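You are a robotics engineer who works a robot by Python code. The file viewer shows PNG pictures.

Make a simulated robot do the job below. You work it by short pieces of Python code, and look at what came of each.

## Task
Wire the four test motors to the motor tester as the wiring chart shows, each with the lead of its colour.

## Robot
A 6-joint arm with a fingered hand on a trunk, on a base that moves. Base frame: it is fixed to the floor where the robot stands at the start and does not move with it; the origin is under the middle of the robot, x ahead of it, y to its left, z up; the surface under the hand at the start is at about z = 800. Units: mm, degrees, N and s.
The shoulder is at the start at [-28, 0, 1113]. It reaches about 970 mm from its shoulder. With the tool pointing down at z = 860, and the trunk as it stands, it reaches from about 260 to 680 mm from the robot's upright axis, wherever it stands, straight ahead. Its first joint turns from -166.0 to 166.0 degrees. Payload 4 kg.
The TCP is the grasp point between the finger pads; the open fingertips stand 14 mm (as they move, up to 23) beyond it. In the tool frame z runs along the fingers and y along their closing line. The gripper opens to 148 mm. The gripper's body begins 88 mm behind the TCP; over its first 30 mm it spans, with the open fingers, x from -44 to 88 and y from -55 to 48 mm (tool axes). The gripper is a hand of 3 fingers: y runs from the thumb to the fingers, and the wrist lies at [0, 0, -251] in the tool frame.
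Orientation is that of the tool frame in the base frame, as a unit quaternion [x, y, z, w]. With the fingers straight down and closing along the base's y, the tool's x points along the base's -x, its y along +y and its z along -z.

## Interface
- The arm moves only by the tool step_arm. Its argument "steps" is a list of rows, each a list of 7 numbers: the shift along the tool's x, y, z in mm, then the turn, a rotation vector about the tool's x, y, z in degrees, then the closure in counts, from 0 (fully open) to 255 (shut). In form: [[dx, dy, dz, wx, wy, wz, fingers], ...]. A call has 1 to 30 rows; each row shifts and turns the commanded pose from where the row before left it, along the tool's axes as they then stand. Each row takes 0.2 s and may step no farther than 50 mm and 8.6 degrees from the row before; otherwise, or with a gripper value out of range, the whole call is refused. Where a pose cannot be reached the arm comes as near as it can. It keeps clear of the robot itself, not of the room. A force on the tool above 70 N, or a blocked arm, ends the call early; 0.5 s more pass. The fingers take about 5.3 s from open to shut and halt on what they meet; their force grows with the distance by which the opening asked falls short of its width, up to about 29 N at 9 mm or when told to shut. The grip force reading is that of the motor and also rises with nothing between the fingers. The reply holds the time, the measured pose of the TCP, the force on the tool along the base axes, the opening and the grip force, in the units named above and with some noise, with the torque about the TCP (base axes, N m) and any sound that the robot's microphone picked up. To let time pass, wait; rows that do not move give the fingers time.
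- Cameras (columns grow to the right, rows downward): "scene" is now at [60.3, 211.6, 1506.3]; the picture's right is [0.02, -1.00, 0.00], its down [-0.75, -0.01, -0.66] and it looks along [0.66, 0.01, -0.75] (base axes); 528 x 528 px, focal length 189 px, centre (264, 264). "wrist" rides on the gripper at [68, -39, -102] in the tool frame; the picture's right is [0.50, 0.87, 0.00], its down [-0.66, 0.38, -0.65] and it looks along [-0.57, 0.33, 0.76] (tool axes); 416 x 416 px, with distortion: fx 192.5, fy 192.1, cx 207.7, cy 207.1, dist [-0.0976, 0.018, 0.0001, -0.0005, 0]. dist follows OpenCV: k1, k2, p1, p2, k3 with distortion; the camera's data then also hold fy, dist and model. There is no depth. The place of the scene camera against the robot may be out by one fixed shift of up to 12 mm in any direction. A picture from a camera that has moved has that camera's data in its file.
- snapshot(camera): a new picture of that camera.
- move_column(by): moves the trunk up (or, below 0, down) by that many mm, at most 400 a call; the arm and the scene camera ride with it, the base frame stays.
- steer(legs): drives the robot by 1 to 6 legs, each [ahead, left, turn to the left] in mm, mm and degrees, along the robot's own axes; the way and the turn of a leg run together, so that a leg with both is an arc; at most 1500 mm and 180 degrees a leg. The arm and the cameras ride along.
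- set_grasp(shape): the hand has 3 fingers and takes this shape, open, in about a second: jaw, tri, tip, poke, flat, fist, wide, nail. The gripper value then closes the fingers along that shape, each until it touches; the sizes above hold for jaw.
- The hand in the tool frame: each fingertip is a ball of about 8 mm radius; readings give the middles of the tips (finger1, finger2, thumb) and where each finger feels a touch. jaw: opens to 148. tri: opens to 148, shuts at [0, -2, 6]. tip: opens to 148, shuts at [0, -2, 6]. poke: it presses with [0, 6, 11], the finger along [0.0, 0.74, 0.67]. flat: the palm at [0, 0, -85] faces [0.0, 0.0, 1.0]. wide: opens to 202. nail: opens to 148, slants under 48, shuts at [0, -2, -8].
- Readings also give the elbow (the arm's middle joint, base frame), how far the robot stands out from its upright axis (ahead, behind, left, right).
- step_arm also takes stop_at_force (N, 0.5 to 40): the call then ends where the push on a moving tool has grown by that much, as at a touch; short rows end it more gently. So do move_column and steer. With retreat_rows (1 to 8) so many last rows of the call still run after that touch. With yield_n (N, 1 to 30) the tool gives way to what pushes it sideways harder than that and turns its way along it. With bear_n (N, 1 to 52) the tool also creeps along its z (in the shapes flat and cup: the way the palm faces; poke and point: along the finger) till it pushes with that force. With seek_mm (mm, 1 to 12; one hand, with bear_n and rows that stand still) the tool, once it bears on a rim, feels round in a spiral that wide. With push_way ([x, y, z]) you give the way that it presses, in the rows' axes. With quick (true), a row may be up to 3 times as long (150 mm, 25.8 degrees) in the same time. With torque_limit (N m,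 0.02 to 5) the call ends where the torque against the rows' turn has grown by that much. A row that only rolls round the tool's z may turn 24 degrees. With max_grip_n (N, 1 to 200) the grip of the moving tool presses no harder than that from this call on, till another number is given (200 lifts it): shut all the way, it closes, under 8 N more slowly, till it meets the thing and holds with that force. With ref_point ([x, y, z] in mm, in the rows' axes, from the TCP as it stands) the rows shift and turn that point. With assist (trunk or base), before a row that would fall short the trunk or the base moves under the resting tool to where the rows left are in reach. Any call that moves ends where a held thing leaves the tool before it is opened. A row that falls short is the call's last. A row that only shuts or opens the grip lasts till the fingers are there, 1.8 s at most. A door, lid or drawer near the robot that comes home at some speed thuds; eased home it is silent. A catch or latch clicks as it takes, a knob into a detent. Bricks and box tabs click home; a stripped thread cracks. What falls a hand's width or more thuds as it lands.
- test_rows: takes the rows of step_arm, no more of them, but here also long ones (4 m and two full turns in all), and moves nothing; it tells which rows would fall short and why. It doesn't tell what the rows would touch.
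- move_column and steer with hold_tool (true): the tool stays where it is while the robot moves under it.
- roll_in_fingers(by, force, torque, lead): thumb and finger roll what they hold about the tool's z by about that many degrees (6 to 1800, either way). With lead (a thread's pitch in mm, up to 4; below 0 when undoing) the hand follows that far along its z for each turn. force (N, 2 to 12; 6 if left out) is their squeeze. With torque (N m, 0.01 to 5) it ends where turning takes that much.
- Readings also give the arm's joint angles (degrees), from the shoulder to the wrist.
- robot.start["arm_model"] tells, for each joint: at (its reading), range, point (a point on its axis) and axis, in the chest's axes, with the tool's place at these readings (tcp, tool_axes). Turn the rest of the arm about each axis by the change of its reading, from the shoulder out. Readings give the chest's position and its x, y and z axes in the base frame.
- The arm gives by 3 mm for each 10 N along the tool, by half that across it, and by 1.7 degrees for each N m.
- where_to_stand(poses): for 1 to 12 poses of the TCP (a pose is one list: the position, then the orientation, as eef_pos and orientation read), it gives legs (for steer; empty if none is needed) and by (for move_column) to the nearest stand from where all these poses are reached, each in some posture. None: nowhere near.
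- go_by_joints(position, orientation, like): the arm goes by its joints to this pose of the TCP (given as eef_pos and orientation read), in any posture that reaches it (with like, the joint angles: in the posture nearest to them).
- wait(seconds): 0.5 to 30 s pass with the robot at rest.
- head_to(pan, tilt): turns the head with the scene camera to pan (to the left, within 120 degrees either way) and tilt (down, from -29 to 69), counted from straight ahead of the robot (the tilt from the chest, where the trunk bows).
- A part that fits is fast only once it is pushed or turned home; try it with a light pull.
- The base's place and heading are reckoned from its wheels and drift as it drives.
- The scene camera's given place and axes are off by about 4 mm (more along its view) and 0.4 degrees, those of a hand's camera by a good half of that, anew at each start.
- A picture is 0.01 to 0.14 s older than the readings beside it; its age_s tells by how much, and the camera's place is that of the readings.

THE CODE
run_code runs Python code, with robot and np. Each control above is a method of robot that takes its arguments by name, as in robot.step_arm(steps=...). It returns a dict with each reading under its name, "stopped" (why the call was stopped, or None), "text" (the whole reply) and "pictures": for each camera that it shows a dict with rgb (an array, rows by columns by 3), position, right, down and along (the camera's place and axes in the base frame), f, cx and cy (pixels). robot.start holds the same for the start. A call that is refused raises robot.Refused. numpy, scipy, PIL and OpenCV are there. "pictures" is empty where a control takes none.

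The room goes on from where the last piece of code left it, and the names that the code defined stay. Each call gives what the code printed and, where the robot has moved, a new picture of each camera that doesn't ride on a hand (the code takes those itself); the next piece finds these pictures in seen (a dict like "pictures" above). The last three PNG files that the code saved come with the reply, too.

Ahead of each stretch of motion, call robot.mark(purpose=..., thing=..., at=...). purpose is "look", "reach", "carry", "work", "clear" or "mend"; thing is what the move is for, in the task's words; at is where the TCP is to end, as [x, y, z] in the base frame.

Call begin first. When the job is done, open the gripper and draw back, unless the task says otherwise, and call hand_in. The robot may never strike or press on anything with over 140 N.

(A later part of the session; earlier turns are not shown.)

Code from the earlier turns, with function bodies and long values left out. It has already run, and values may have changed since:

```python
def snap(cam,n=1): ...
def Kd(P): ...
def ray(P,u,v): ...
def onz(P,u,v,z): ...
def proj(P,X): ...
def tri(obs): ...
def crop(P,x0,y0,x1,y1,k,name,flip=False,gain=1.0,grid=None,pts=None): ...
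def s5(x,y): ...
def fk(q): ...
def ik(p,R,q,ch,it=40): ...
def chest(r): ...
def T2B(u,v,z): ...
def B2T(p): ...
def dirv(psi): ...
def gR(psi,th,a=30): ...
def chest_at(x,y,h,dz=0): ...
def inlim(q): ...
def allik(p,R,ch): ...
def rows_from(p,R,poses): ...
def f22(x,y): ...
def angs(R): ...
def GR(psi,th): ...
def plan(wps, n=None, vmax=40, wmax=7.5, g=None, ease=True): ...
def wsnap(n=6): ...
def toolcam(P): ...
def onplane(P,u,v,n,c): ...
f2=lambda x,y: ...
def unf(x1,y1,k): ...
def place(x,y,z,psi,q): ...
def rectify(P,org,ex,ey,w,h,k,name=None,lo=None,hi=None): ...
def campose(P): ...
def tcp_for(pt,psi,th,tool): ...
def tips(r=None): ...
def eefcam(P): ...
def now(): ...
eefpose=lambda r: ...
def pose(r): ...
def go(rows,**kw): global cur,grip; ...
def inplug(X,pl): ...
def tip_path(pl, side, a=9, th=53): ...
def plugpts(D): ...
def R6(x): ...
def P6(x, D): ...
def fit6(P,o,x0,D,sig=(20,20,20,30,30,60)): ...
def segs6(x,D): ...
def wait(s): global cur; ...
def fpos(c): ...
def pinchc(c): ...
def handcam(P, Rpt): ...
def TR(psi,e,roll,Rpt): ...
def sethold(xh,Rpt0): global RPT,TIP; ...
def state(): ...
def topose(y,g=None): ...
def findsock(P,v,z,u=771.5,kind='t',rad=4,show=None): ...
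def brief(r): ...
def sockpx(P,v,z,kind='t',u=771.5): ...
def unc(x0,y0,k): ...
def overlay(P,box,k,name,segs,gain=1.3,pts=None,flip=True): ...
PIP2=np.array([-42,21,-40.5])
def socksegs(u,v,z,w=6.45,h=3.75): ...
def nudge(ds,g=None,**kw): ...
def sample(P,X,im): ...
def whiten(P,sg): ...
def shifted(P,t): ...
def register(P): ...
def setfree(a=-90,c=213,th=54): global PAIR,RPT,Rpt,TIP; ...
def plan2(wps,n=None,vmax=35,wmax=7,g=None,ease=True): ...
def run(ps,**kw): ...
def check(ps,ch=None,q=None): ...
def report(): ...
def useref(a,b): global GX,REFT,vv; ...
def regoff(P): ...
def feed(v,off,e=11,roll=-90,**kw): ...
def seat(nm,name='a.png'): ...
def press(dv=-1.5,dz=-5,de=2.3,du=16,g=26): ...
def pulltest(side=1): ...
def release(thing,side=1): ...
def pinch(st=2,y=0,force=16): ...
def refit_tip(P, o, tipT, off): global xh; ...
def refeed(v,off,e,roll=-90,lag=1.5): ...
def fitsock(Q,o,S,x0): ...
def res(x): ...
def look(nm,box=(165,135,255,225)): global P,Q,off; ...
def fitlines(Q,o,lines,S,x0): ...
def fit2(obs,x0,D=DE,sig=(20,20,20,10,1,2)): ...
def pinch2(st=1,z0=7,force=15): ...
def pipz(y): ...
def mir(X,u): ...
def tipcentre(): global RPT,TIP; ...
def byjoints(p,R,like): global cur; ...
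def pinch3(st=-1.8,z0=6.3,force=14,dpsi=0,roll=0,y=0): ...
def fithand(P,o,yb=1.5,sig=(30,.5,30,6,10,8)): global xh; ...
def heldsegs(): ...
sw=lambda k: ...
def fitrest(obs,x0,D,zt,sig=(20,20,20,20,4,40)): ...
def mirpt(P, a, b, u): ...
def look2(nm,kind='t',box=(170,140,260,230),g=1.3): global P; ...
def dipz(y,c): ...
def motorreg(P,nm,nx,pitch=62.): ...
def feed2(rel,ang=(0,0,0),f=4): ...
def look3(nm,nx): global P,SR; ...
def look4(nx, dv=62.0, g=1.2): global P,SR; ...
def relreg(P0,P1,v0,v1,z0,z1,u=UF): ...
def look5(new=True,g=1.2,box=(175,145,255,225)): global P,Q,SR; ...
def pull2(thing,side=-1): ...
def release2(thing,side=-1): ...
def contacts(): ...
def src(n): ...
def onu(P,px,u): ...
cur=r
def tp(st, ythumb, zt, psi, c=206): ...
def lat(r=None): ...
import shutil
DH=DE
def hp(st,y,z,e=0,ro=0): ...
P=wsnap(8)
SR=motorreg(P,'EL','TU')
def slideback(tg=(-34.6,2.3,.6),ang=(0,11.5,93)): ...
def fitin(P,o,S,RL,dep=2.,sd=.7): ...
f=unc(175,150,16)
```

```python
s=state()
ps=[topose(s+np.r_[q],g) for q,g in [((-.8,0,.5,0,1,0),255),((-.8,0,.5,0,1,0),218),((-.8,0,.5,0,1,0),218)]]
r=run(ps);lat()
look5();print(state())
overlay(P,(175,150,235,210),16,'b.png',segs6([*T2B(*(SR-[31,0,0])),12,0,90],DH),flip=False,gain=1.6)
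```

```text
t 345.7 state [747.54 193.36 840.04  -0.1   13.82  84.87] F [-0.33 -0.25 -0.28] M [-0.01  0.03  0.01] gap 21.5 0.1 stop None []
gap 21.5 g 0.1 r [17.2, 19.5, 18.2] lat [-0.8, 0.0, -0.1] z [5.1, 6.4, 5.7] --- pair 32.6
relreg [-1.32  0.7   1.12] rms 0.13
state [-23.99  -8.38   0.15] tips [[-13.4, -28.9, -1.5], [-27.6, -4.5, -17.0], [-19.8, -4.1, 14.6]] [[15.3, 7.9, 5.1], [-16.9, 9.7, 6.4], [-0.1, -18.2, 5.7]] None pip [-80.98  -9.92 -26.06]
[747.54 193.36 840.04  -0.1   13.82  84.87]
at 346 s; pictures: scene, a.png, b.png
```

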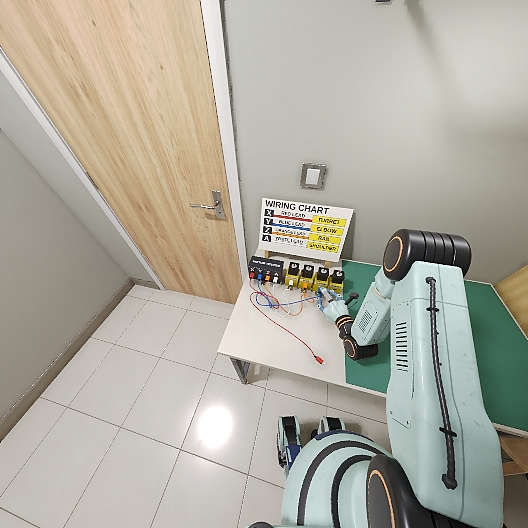

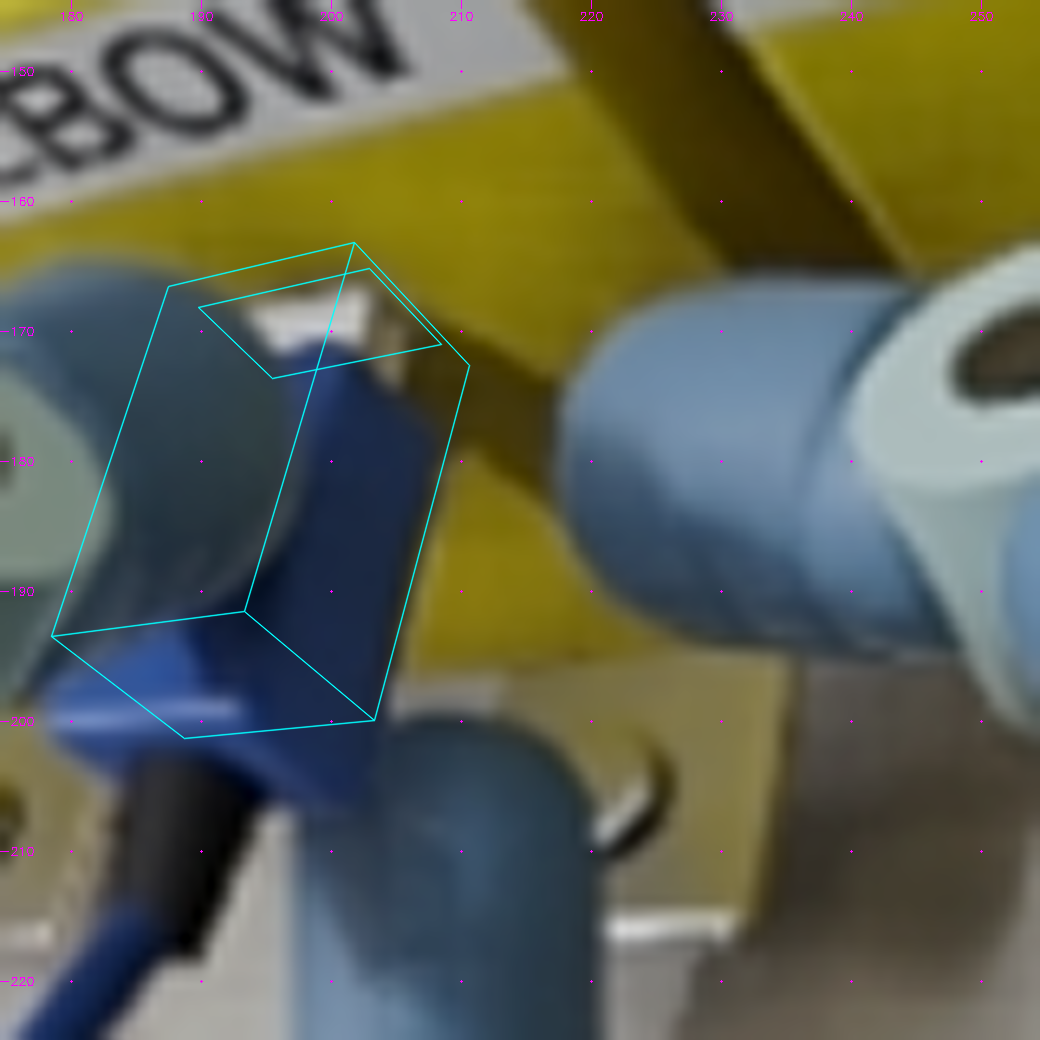

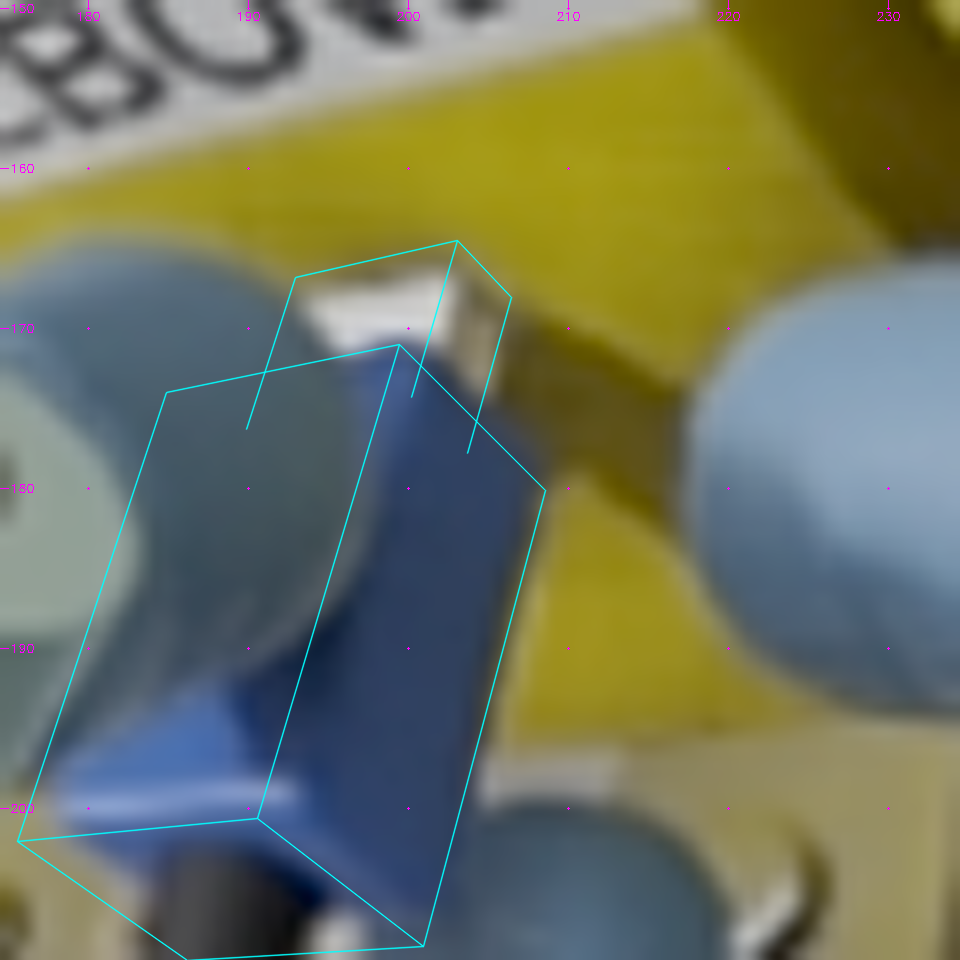

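```python
def slideback(tg=(-34.8,1.5,.8),ang=(0,12,93)):
    setfree(30,238);s=state();d=np.r_[SR+tg-s[:3],np.array(ang)-s[3:]];print('d',d)
    ps=[topose(s+d*a) for a in (.15,.45,.8,1)]
    check(ps);print([float(B2T(p+R@PIP2)[2].round(1)) for p,R,_ in ps]);return run(ps)
SR=np.array([771,202.3,839.7])
r=slideback()
look5();lat();print(state())
overlay(P,(175,145,235,205),16,'b.png',segs6([*T2B(*(SR-[31,0,0])),12,0,90],DH),flip=False,gain=1.6)
```

```text
d [-12.76   9.18   1.43   0.1   -1.82   8.13]
n 4 qmin [  13.   56.  130.  -27. -100.  150.] qmax [ 15.  61. 130. -25. -91. 153.] dq 4.0 step 5.6 2.91
[813.5, 812.8, 812.1, 811.8]
t 346.8 state [734.36 203.72 840.33   0.04  12.14  92.78] F [0.28 0.86 0.7 ] M [-0.01  0.01  0.  ] gap 20.8 0.1 stop None []
relreg [0.41 0.18 1.11] rms 0.14
state [-35.45   1.45   0.42] tips [[-26.2, -20.8, -3.1], [-39.5, 6.2, -15.6], [-33.5, 2.5, 16.2]] [[15.7, 8.6, 5.5], [-16.9, 9.7, 6.4], [-0.1, -18.2, 5.7]] None pip [-92.34   3.69 -28.11]
gap 20.8 g 0.1 r [17.9, 19.5, 18.2] lat [-0.4, 0.0, -0.1] z [5.5, 6.4, 5.7] --- pair 32.6
[734.36 203.72 840.33   0.04  12.14  92.78]
at 347 s; pictures: scene, a.png, b.png
```

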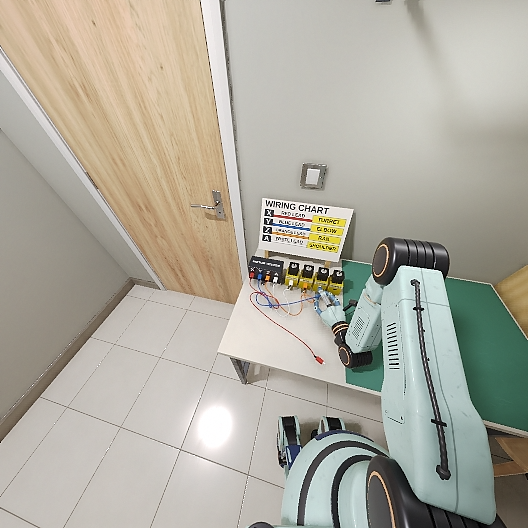

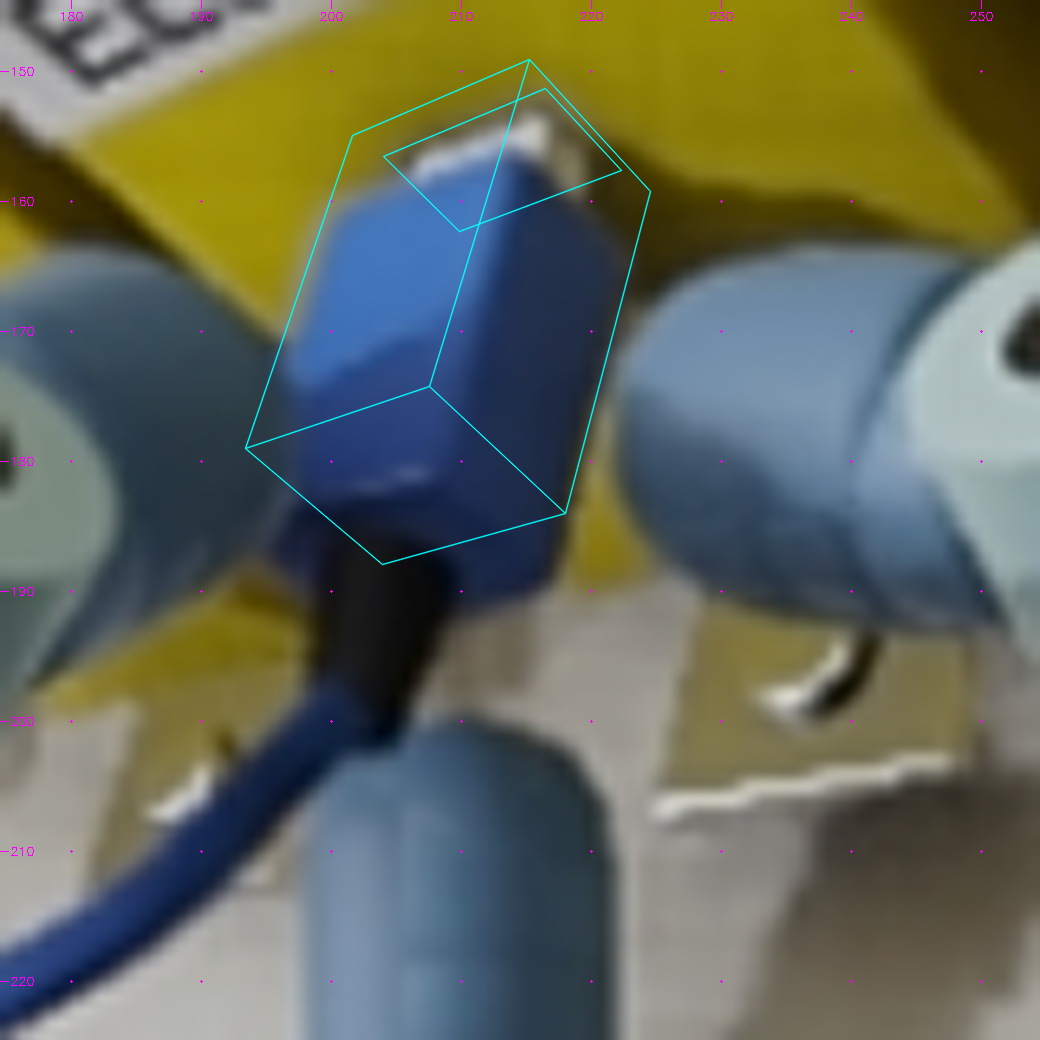

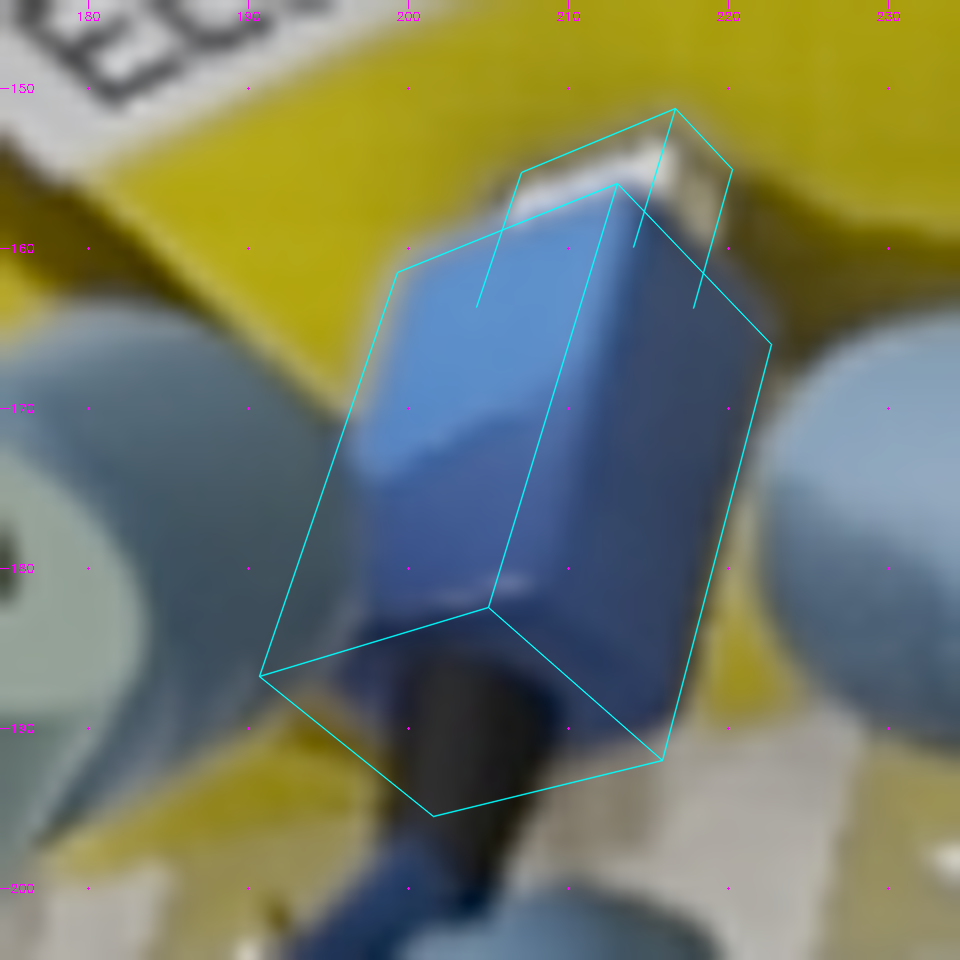

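```python
s=state()
r=run([topose(s+np.r_[q,0,0,0],g) for q,g in [((.6,0,0),228),((1,0,0),255),((1,0,0),255)]],max_grip_n=12);lat()
look5()
overlay(P,(175,145,235,205),16,'b.png',segs6([*T2B(*(SR-[31,0,0])),12,0,90],DH),flip=False,gain=1.6)
```

```text
t 348.3 state [734.45 203.71 840.59   0.05  12.05  92.77] F [-2.67 -0.56  1.1 ] M [-0.   -0.02  0.  ] gap 14.3 5.1 stop None []
gap 14.3 g 5.1 r [10.3, 11.6, 13.5] lat [-0.8, 0.7, -0.3] z [3.1, 3.5, 5.2] xxx pair 21.3
relreg [-0.06  0.13  0.93] rms 0.13
state [-35.83   1.39   0.51] tips [[-31.6, -15.0, -1.1], [-39.8, 1.3, -8.7], [-34.3, 0.6, 12.0]] [[9.3, 4.5, 3.1], [-10.4, 5.2, 3.5], [-0.3, -13.5, 5.2]] [[4.1, 3.3, 6.8], [-5.6, 1.0, 4.0], [-0.8, -7.7, 7.3]] pip [-92.68   3.6  -28.11]
at 348 s; pictures: scene, a.png, b.png
```

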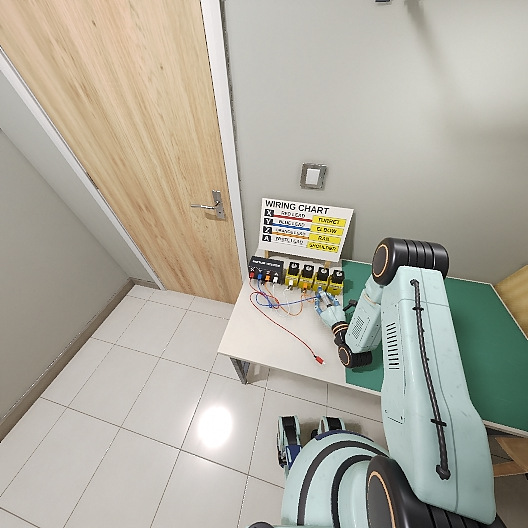

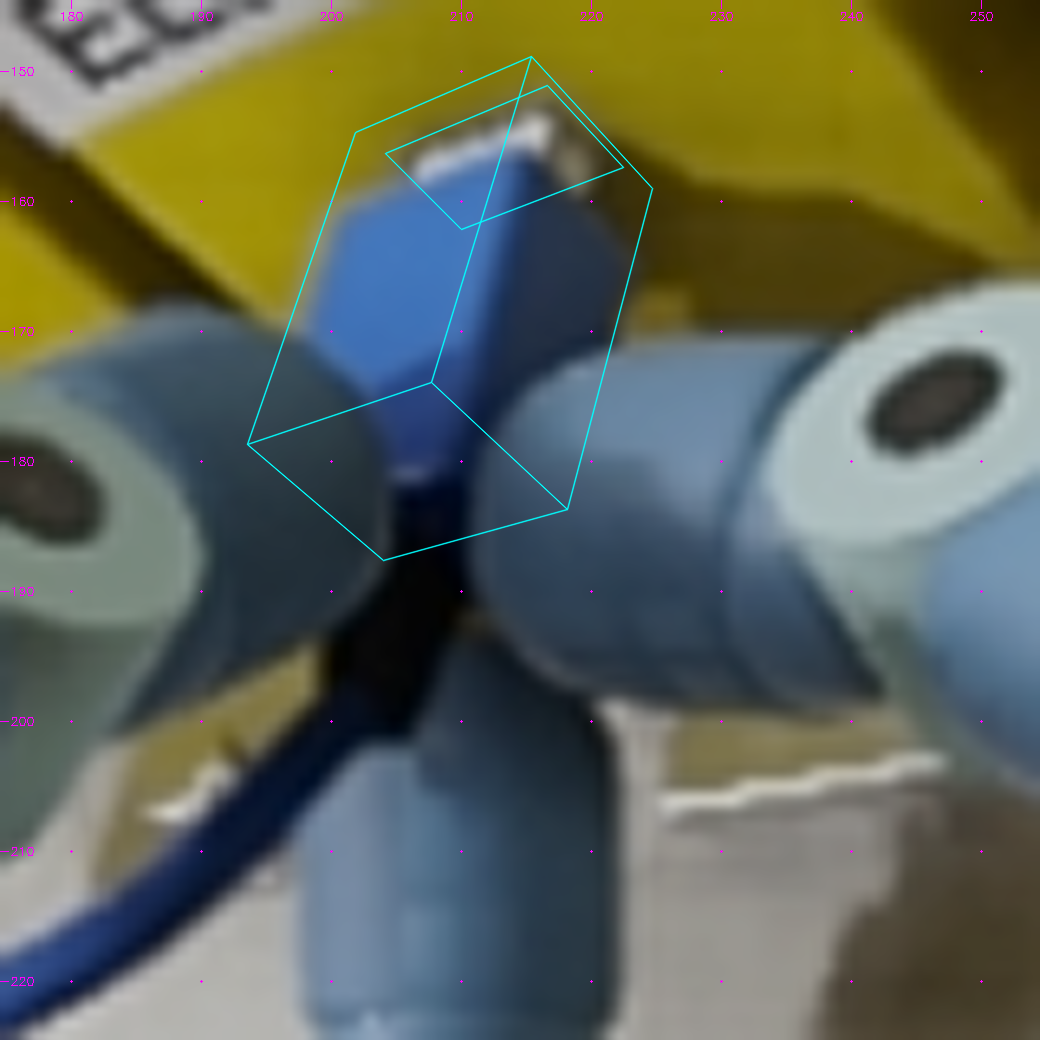

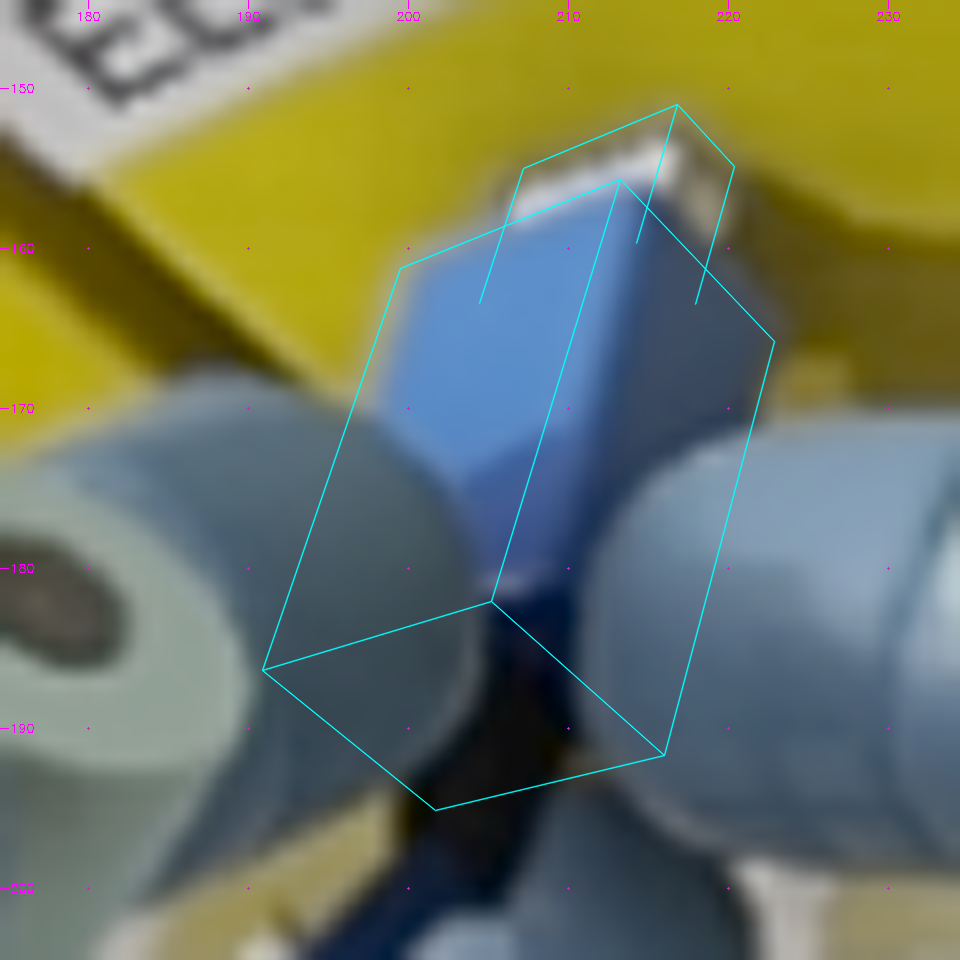

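```python
r=nudge([(-.6,0,-.2,0,-1),(-.8,.2,-.4,0,-1.7),(-.5,.4,-.5,0,-1.7),(1.5,.8,-.5,0,-1.7),(4,1.2,-.5,0,-1.7),(4,1.2,-.5,0,-1.7)],max_grip_n=20)
look5();lat()
overlay(P,(175,145,235,205),16,'b.png',segs6([*T2B(*(SR-[31,0,0])),12,0,90],DH),flip=False,gain=1.6)
```

```text
t 350.0 state [736.03 204.76 839.9    0.03  10.6   92.84] F [-7.99 -1.98  0.9 ] M [-0.05 -0.04 -0.01] gap 14.4 10.5 stop None []
relreg [-0.24  0.64  1.22] rms 0.13
state [-34.42   2.95   0.11] tips [[-31.1, -12.9, -2.0], [-37.7, 1.2, -10.2], [-34.1, -0.0, 10.3]] [[8.2, 4.9, 2.6], [-9.3, 6.8, 3.4], [0.7, -11.5, 3.6]] [[2.2, 5.0, 7.7], [-6.8, 1.4, 3.7], [-1.0, -8.4, 7.4]] pip [-90.53   5.08 -29.94]
gap 14.4 g 10.5 r [9.6, 11.5, 11.5] lat [0.1, -1.2, 0.7] z [2.6, 3.4, 3.6] xxx pair 20.9
at 350 s; pictures: scene, a.png, b.png
```

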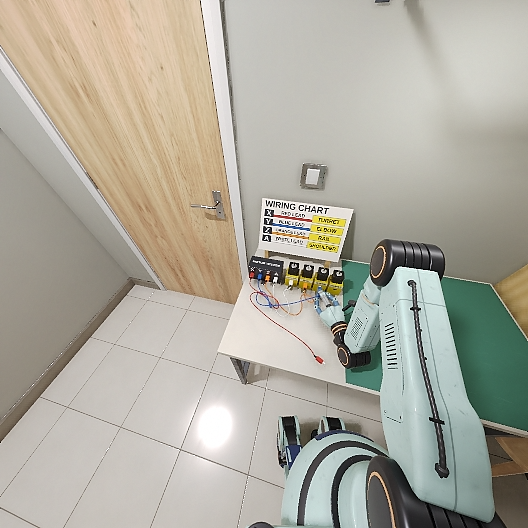

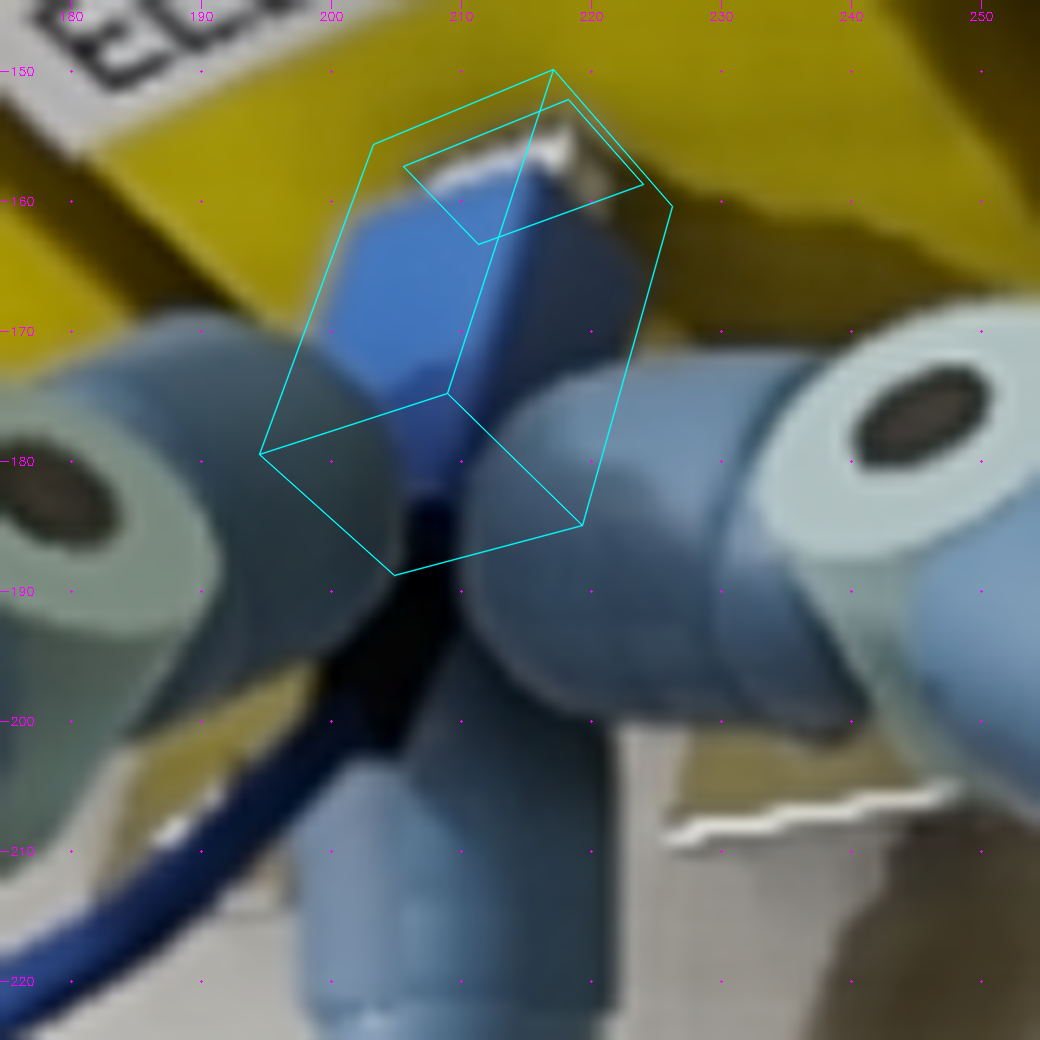

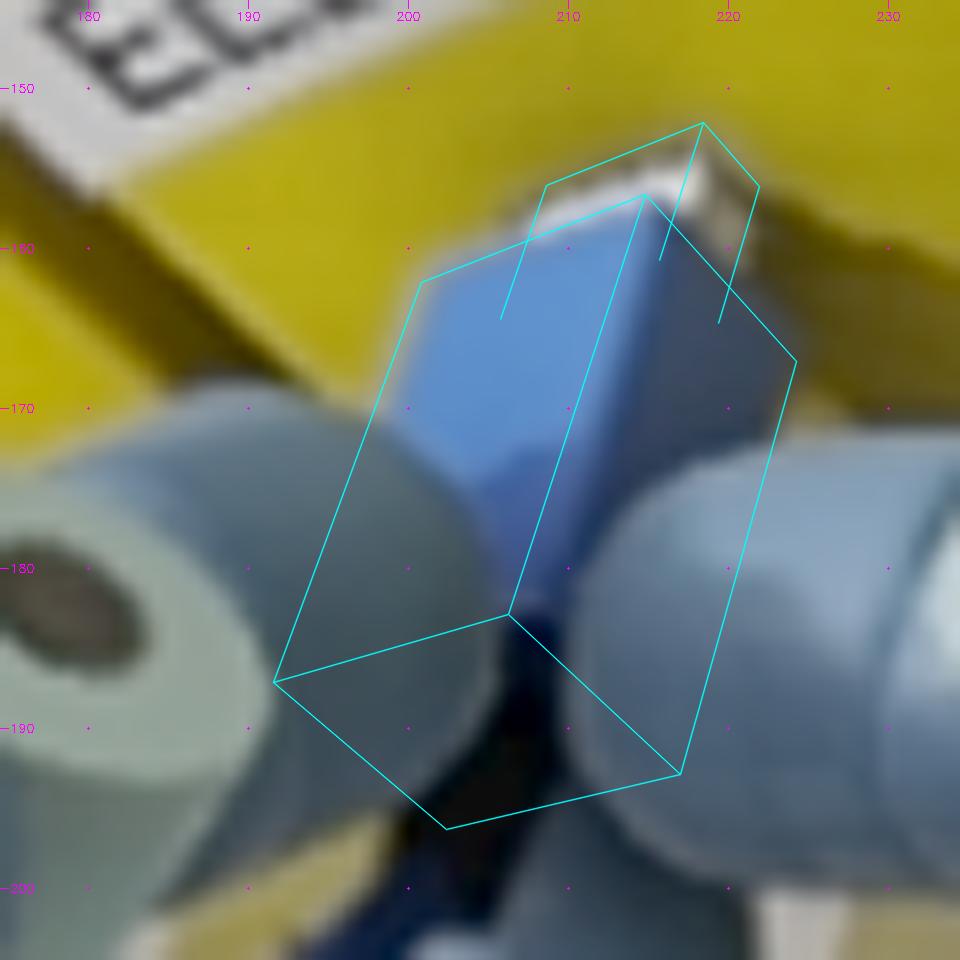

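```python
r=nudge([(1,.1,0),(3,.3,.1),(6,.6,.2),(9,.8,.3),(12,1,.3),(12,1,.3),(12,1,.3)],max_grip_n=21)
look5();lat()
```

```text
t 351.7 state [742.08 205.06 839.33   0.05  11.01  92.6 ] F [-23.97  -5.34   0.31] M [-0.14  0.1  -0.04] gap 14.3 20.8 stop None []
relreg [-1.74 -0.54  0.55] rms 0.13
state [-29.87   2.08  -1.14] tips [[-28.5, -11.3, -4.5], [-32.6, 0.4, -12.5], [-29.1, -0.9, 8.2]] [[4.9, 5.0, 2.0], [-9.5, 7.8, 4.1], [0.6, -10.7, 4.1]] [[1.0, 4.3, 9.9], [-6.4, 4.3, 8.0], [-2.2, -6.3, 4.9]] pip [-86.23   4.06 -30.74]
gap 14.3 g 20.8 r [6.7, 12.1, 10.7] lat [1.9, -2.0, 0.6] z [2.0, 4.1, 4.1] xxx pair 21.1
at 352 s; pictures: scene, a.png
```

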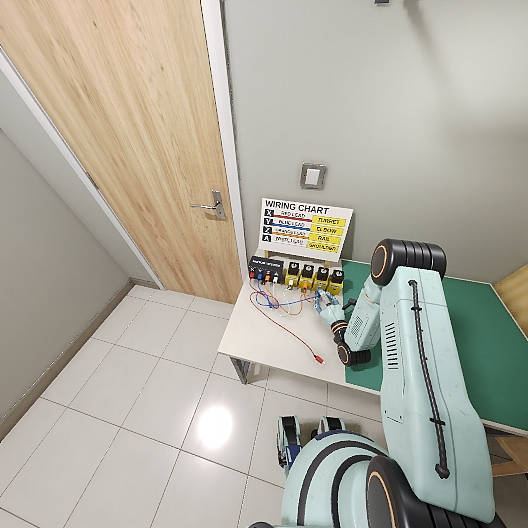

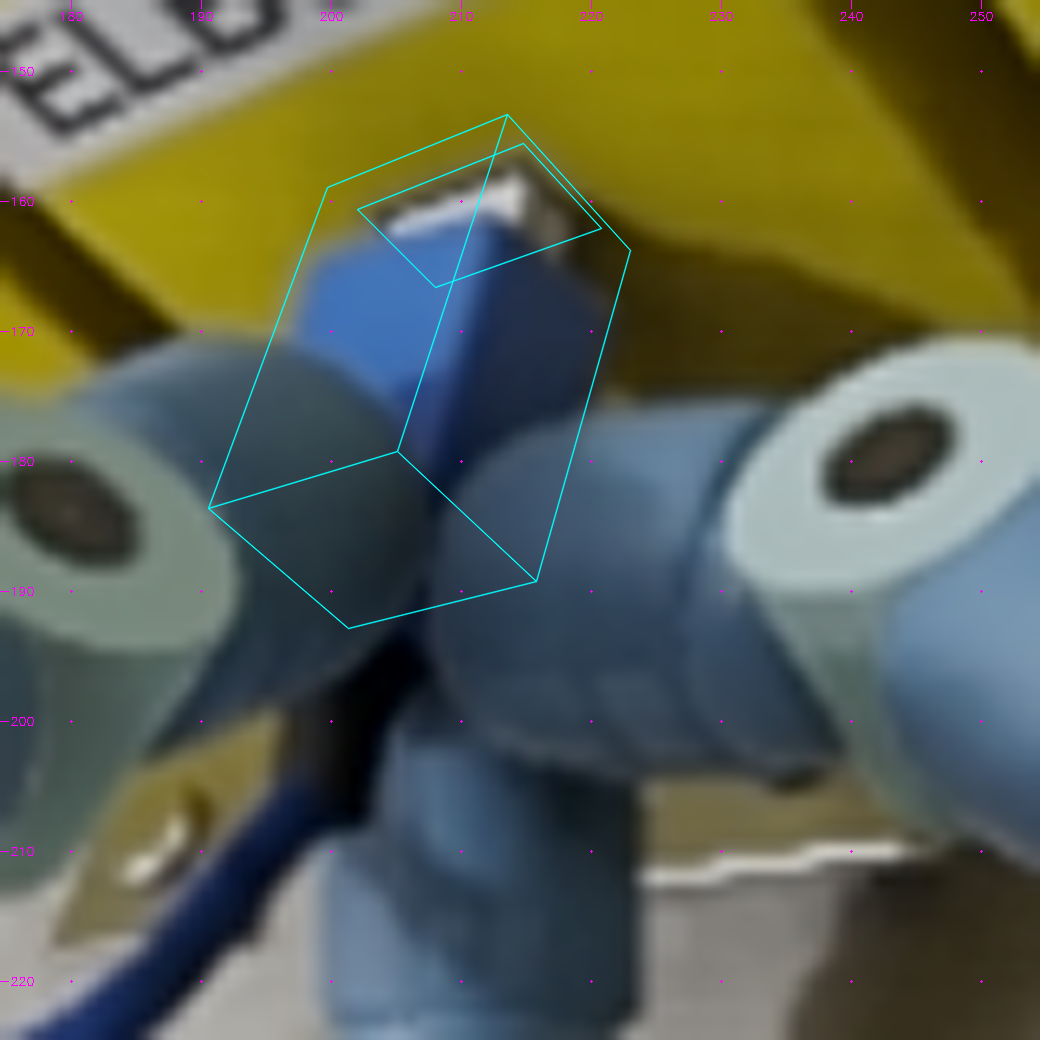

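```python
overlay(P,(180,150,235,210),16,'b.png',segs6([*T2B(*(SR-[31,0,0])),12,0,90],DH),flip=False,gain=1.6)
p,R=pose(cur);print([ (B2T(p+R@t)-SR).round(1) for t in cur['touch']])
f=unc(175,145,13)
o={'tFL':f(497,218),'bFL':f(312,258),'tFR':f(625,335),'rel':f(328,808)}
x=fitin(P,o,SR,90,2,1)
```

```text
[array([-23. ,  -4.6,  -6.2]), array([-27.9,   0.8,  -8.7]), array([-29.4,   0.1,   3. ])]
rear [-29.88  -0.36  -1.87] tip [ 3.08 -0.26 -0.26] [12.18 -2.79 93.77] maxres 1.0128870362132716
tips rel rear [array([  2.2, -12.1,  -3.3]), array([ -1.9,  -0.4, -11.3]), array([ 1.6, -1.7,  9.4])] closed [array([  8.2, -16.4,  -2.8]), array([ -1.4,   2.1, -10.9]), array([ 3. ,  0.4, 11. ])]
at 352 s; pictures: b.png
```

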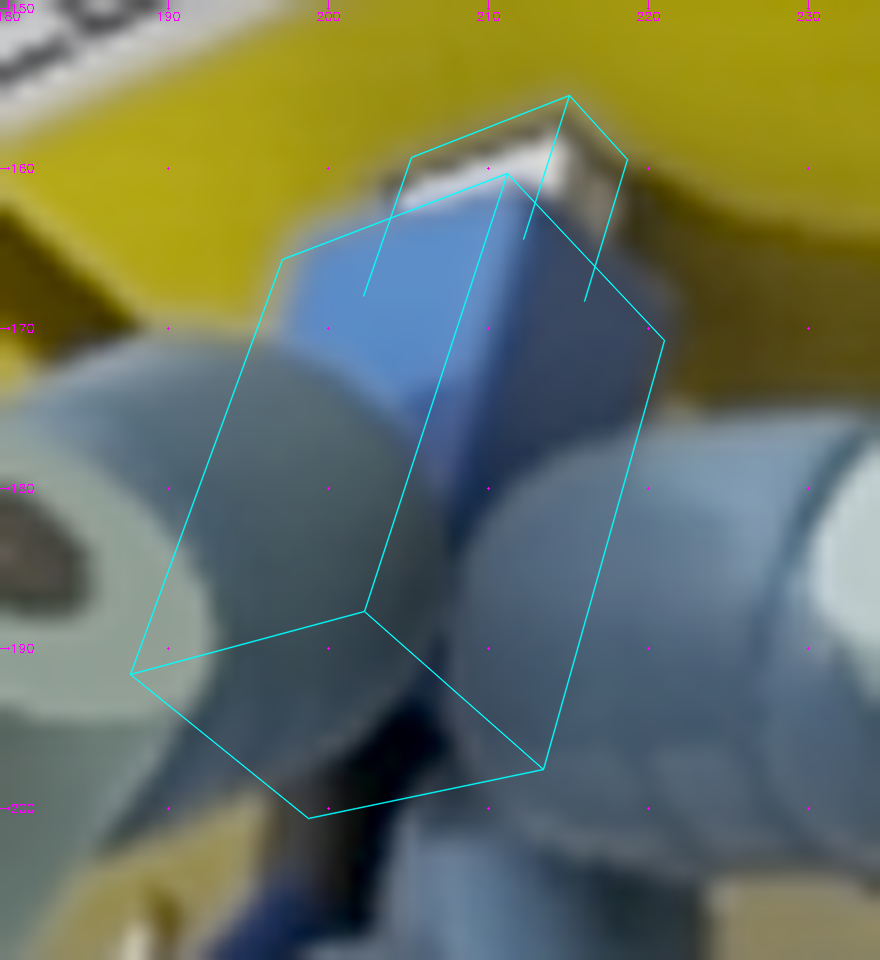

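```python
r=nudge([(-1,-.7,1,0,0,-1),(-1.5,-1.4,2.2,0,0,-2.3),(-1.5,-2,3.2,0,0,-3.5),(-1.5,-2,3.2,0,0,-3.5),(-1.5,-2,3.2,0,0,-3.5)])
look5();lat()
overlay(P,(180,150,235,210),16,'b.png',segs6([*T2B(*(SR-[31,0,0])),12,0,90],DH),flip=False,gain=1.6)
```

```text
t 352.8 state [743.55 203.32 841.17  -0.09  11.    89.16] F [-14.71  -4.68  -2.86] M [-0.04  0.17  0.02] gap 13.1 20.7 stop None ['heard: snap']
relreg [-0.06 -0.07  1.14] rms 0.13
state [-26.72   0.79   1.29] tips [[-25.1, -12.3, -0.6], [-29.6, -1.6, -9.9], [-25.8, -1.4, 10.0]] [[4.8, 4.2, 2.2], [-9.5, 7.8, 4.1], [0.1, -10.1, 4.3]] [[2.5, 1.9, 8.4], [-6.8, 3.6, 7.6], [-2.3, -5.7, 5.7]] pip [-83.43   0.58 -27.69]
gap 13.1 g 20.7 r [6.3, 12.1, 10.1] lat [1.2, -2.0, 0.1] z [2.2, 4.1, 4.3] xxx pair 20.3
at 353 s; pictures: scene, a.png, b.png
```

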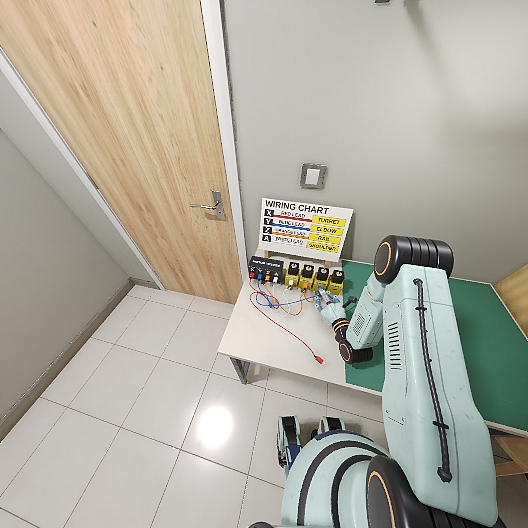

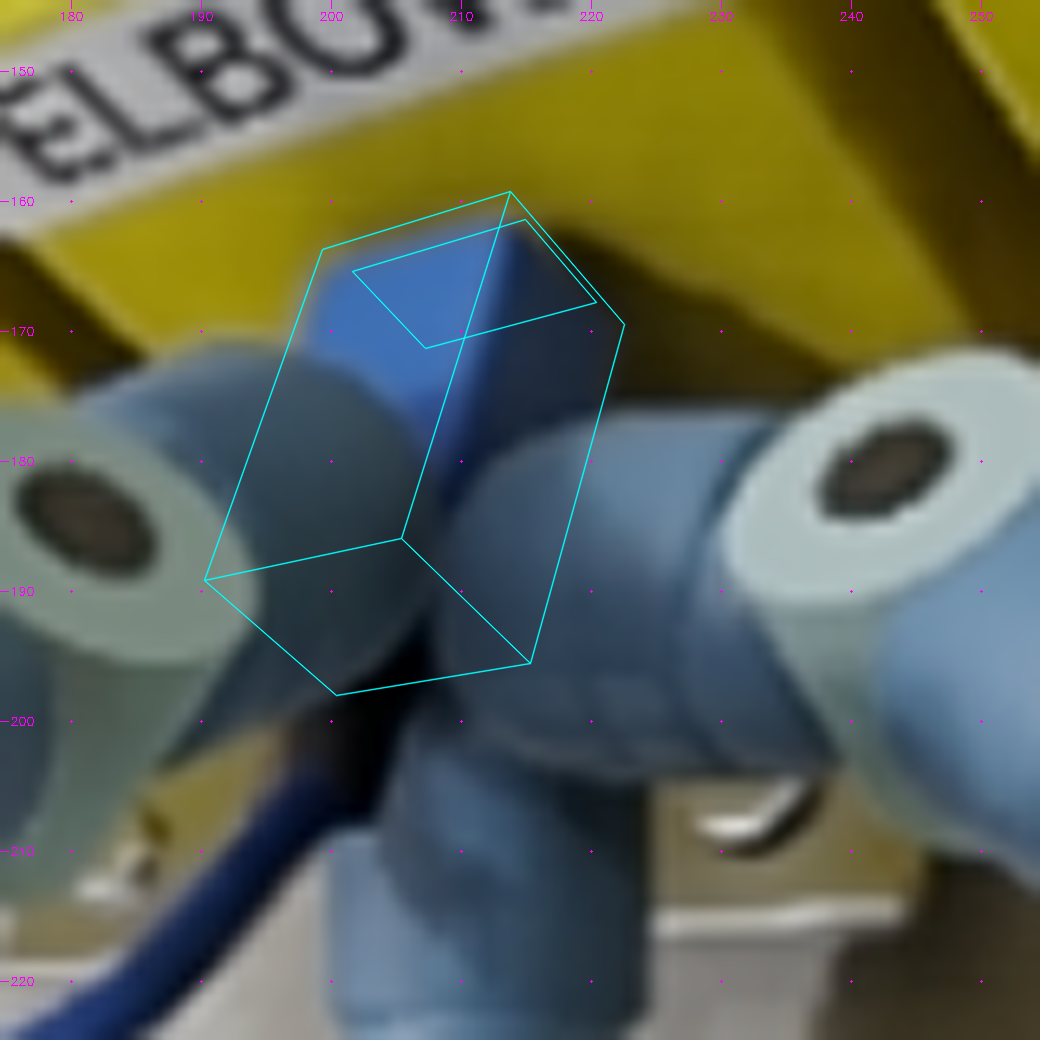

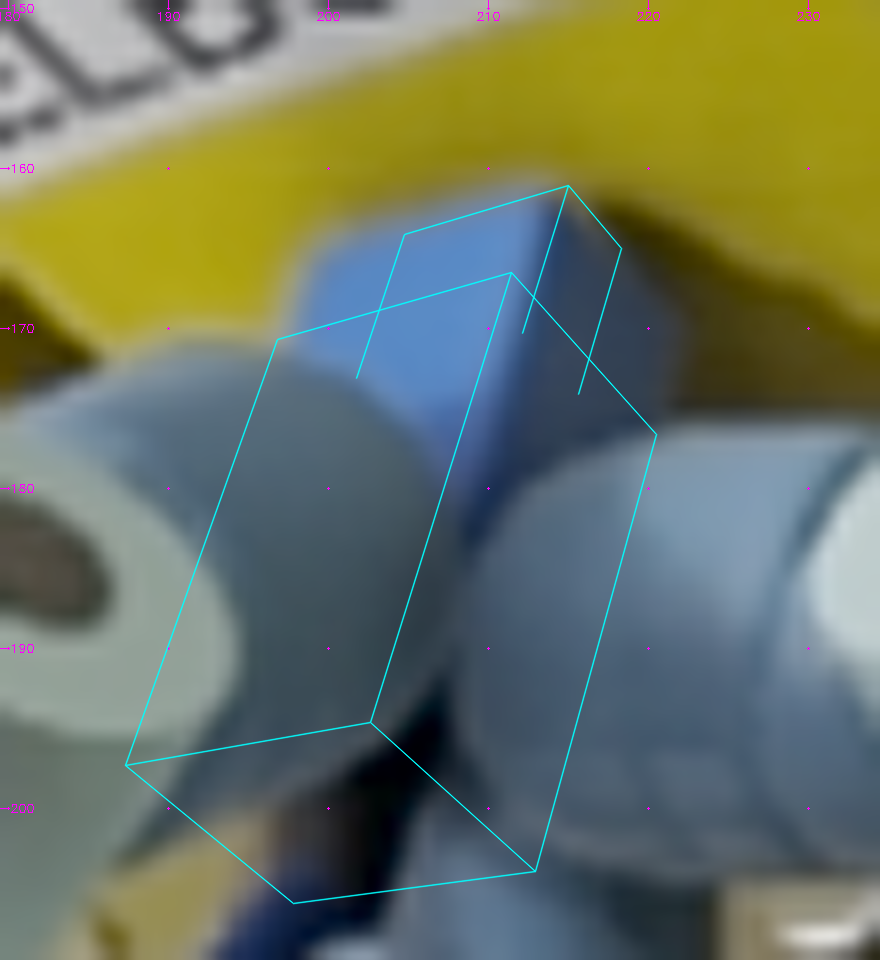

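```python
r=nudge([(2,0,-.3),(3.8,0,-.6),(3.8,0,-.6)])
look5();lat();shutil.copy('a.png','b.png')
def pull3(thing):
    robot.mark(purpose='work',thing=thing+' (light pull)',at=(pose(cur)[0]+T2B(-3,0,0)).tolist())
    F=B2T(cur.get('mean force') or cur['force']);d=(4-F[0])*.56;l=np.clip(F[1:]*.3,-2,2)
    return nudge([(-d*a,*(l*a)) for a in(.3,.65,.9,1,1,1)],max_grip_n=18)
r=pull3('blue lead, plug in ELBOW motor')
look5();lat()
```

```text
t 353.5 state [743.35 203.29 841.62   0.08  10.93  89.16] F [-20.76  -4.38  -0.7 ] M [-0.02  0.17  0.05] gap 13.4 20.8 stop None []
relreg [ 0.88 -0.7   0.39] rms 0.12
state [-25.99   0.14   1.  ] tips [[-24.4, -12.9, -0.9], [-28.8, -2.2, -10.2], [-25.1, -2.1, 9.7]] [[4.8, 4.2, 2.2], [-9.5, 7.8, 4.1], [0.1, -10.1, 4.3]] [[2.4, 2.9, 9.8], [-7.8, 3.9, 7.8], [-1.8, -6.3, 5.2]] pip [-82.67  -0.25 -28.04]
gap 13.4 g 20.8 r [6.3, 12.1, 10.1] lat [1.2, -2.0, 0.1] z [2.2, 4.1, 4.3] xxx pair 20.3
t 355.2 state [740.3  202.97 842.71  -0.1   10.35  89.41] F [-1.58 -2.54  0.41] M [-0.   -0.01 -0.07] gap 11.3 16.9 stop None []
relreg [-0.91 -0.54  0.17] rms 0.13
state [-30.83  -0.02   1.86] tips [[-29.7, -11.3, -0.0], [-31.9, -5.3, -8.6], [-31.3, -3.6, 10.5]] [[3.2, 3.4, 2.5], [-6.1, 8.4, 4.3], [0.6, -9.5, 2.6]] [None, [-4.4, 5.0, 9.4], [-1.4, -6.6, 8.2]] pip [-87.19  -0.13 -27.79]
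gap 11.3 g 16.9 r [4.5, 9.5, 9.5] lat [1.3, -4.2, 0.6] z [2.5, 4.3, 2.6] -xx pair 19.2
at 355 s; pictures: scene, b.png, a.png
```

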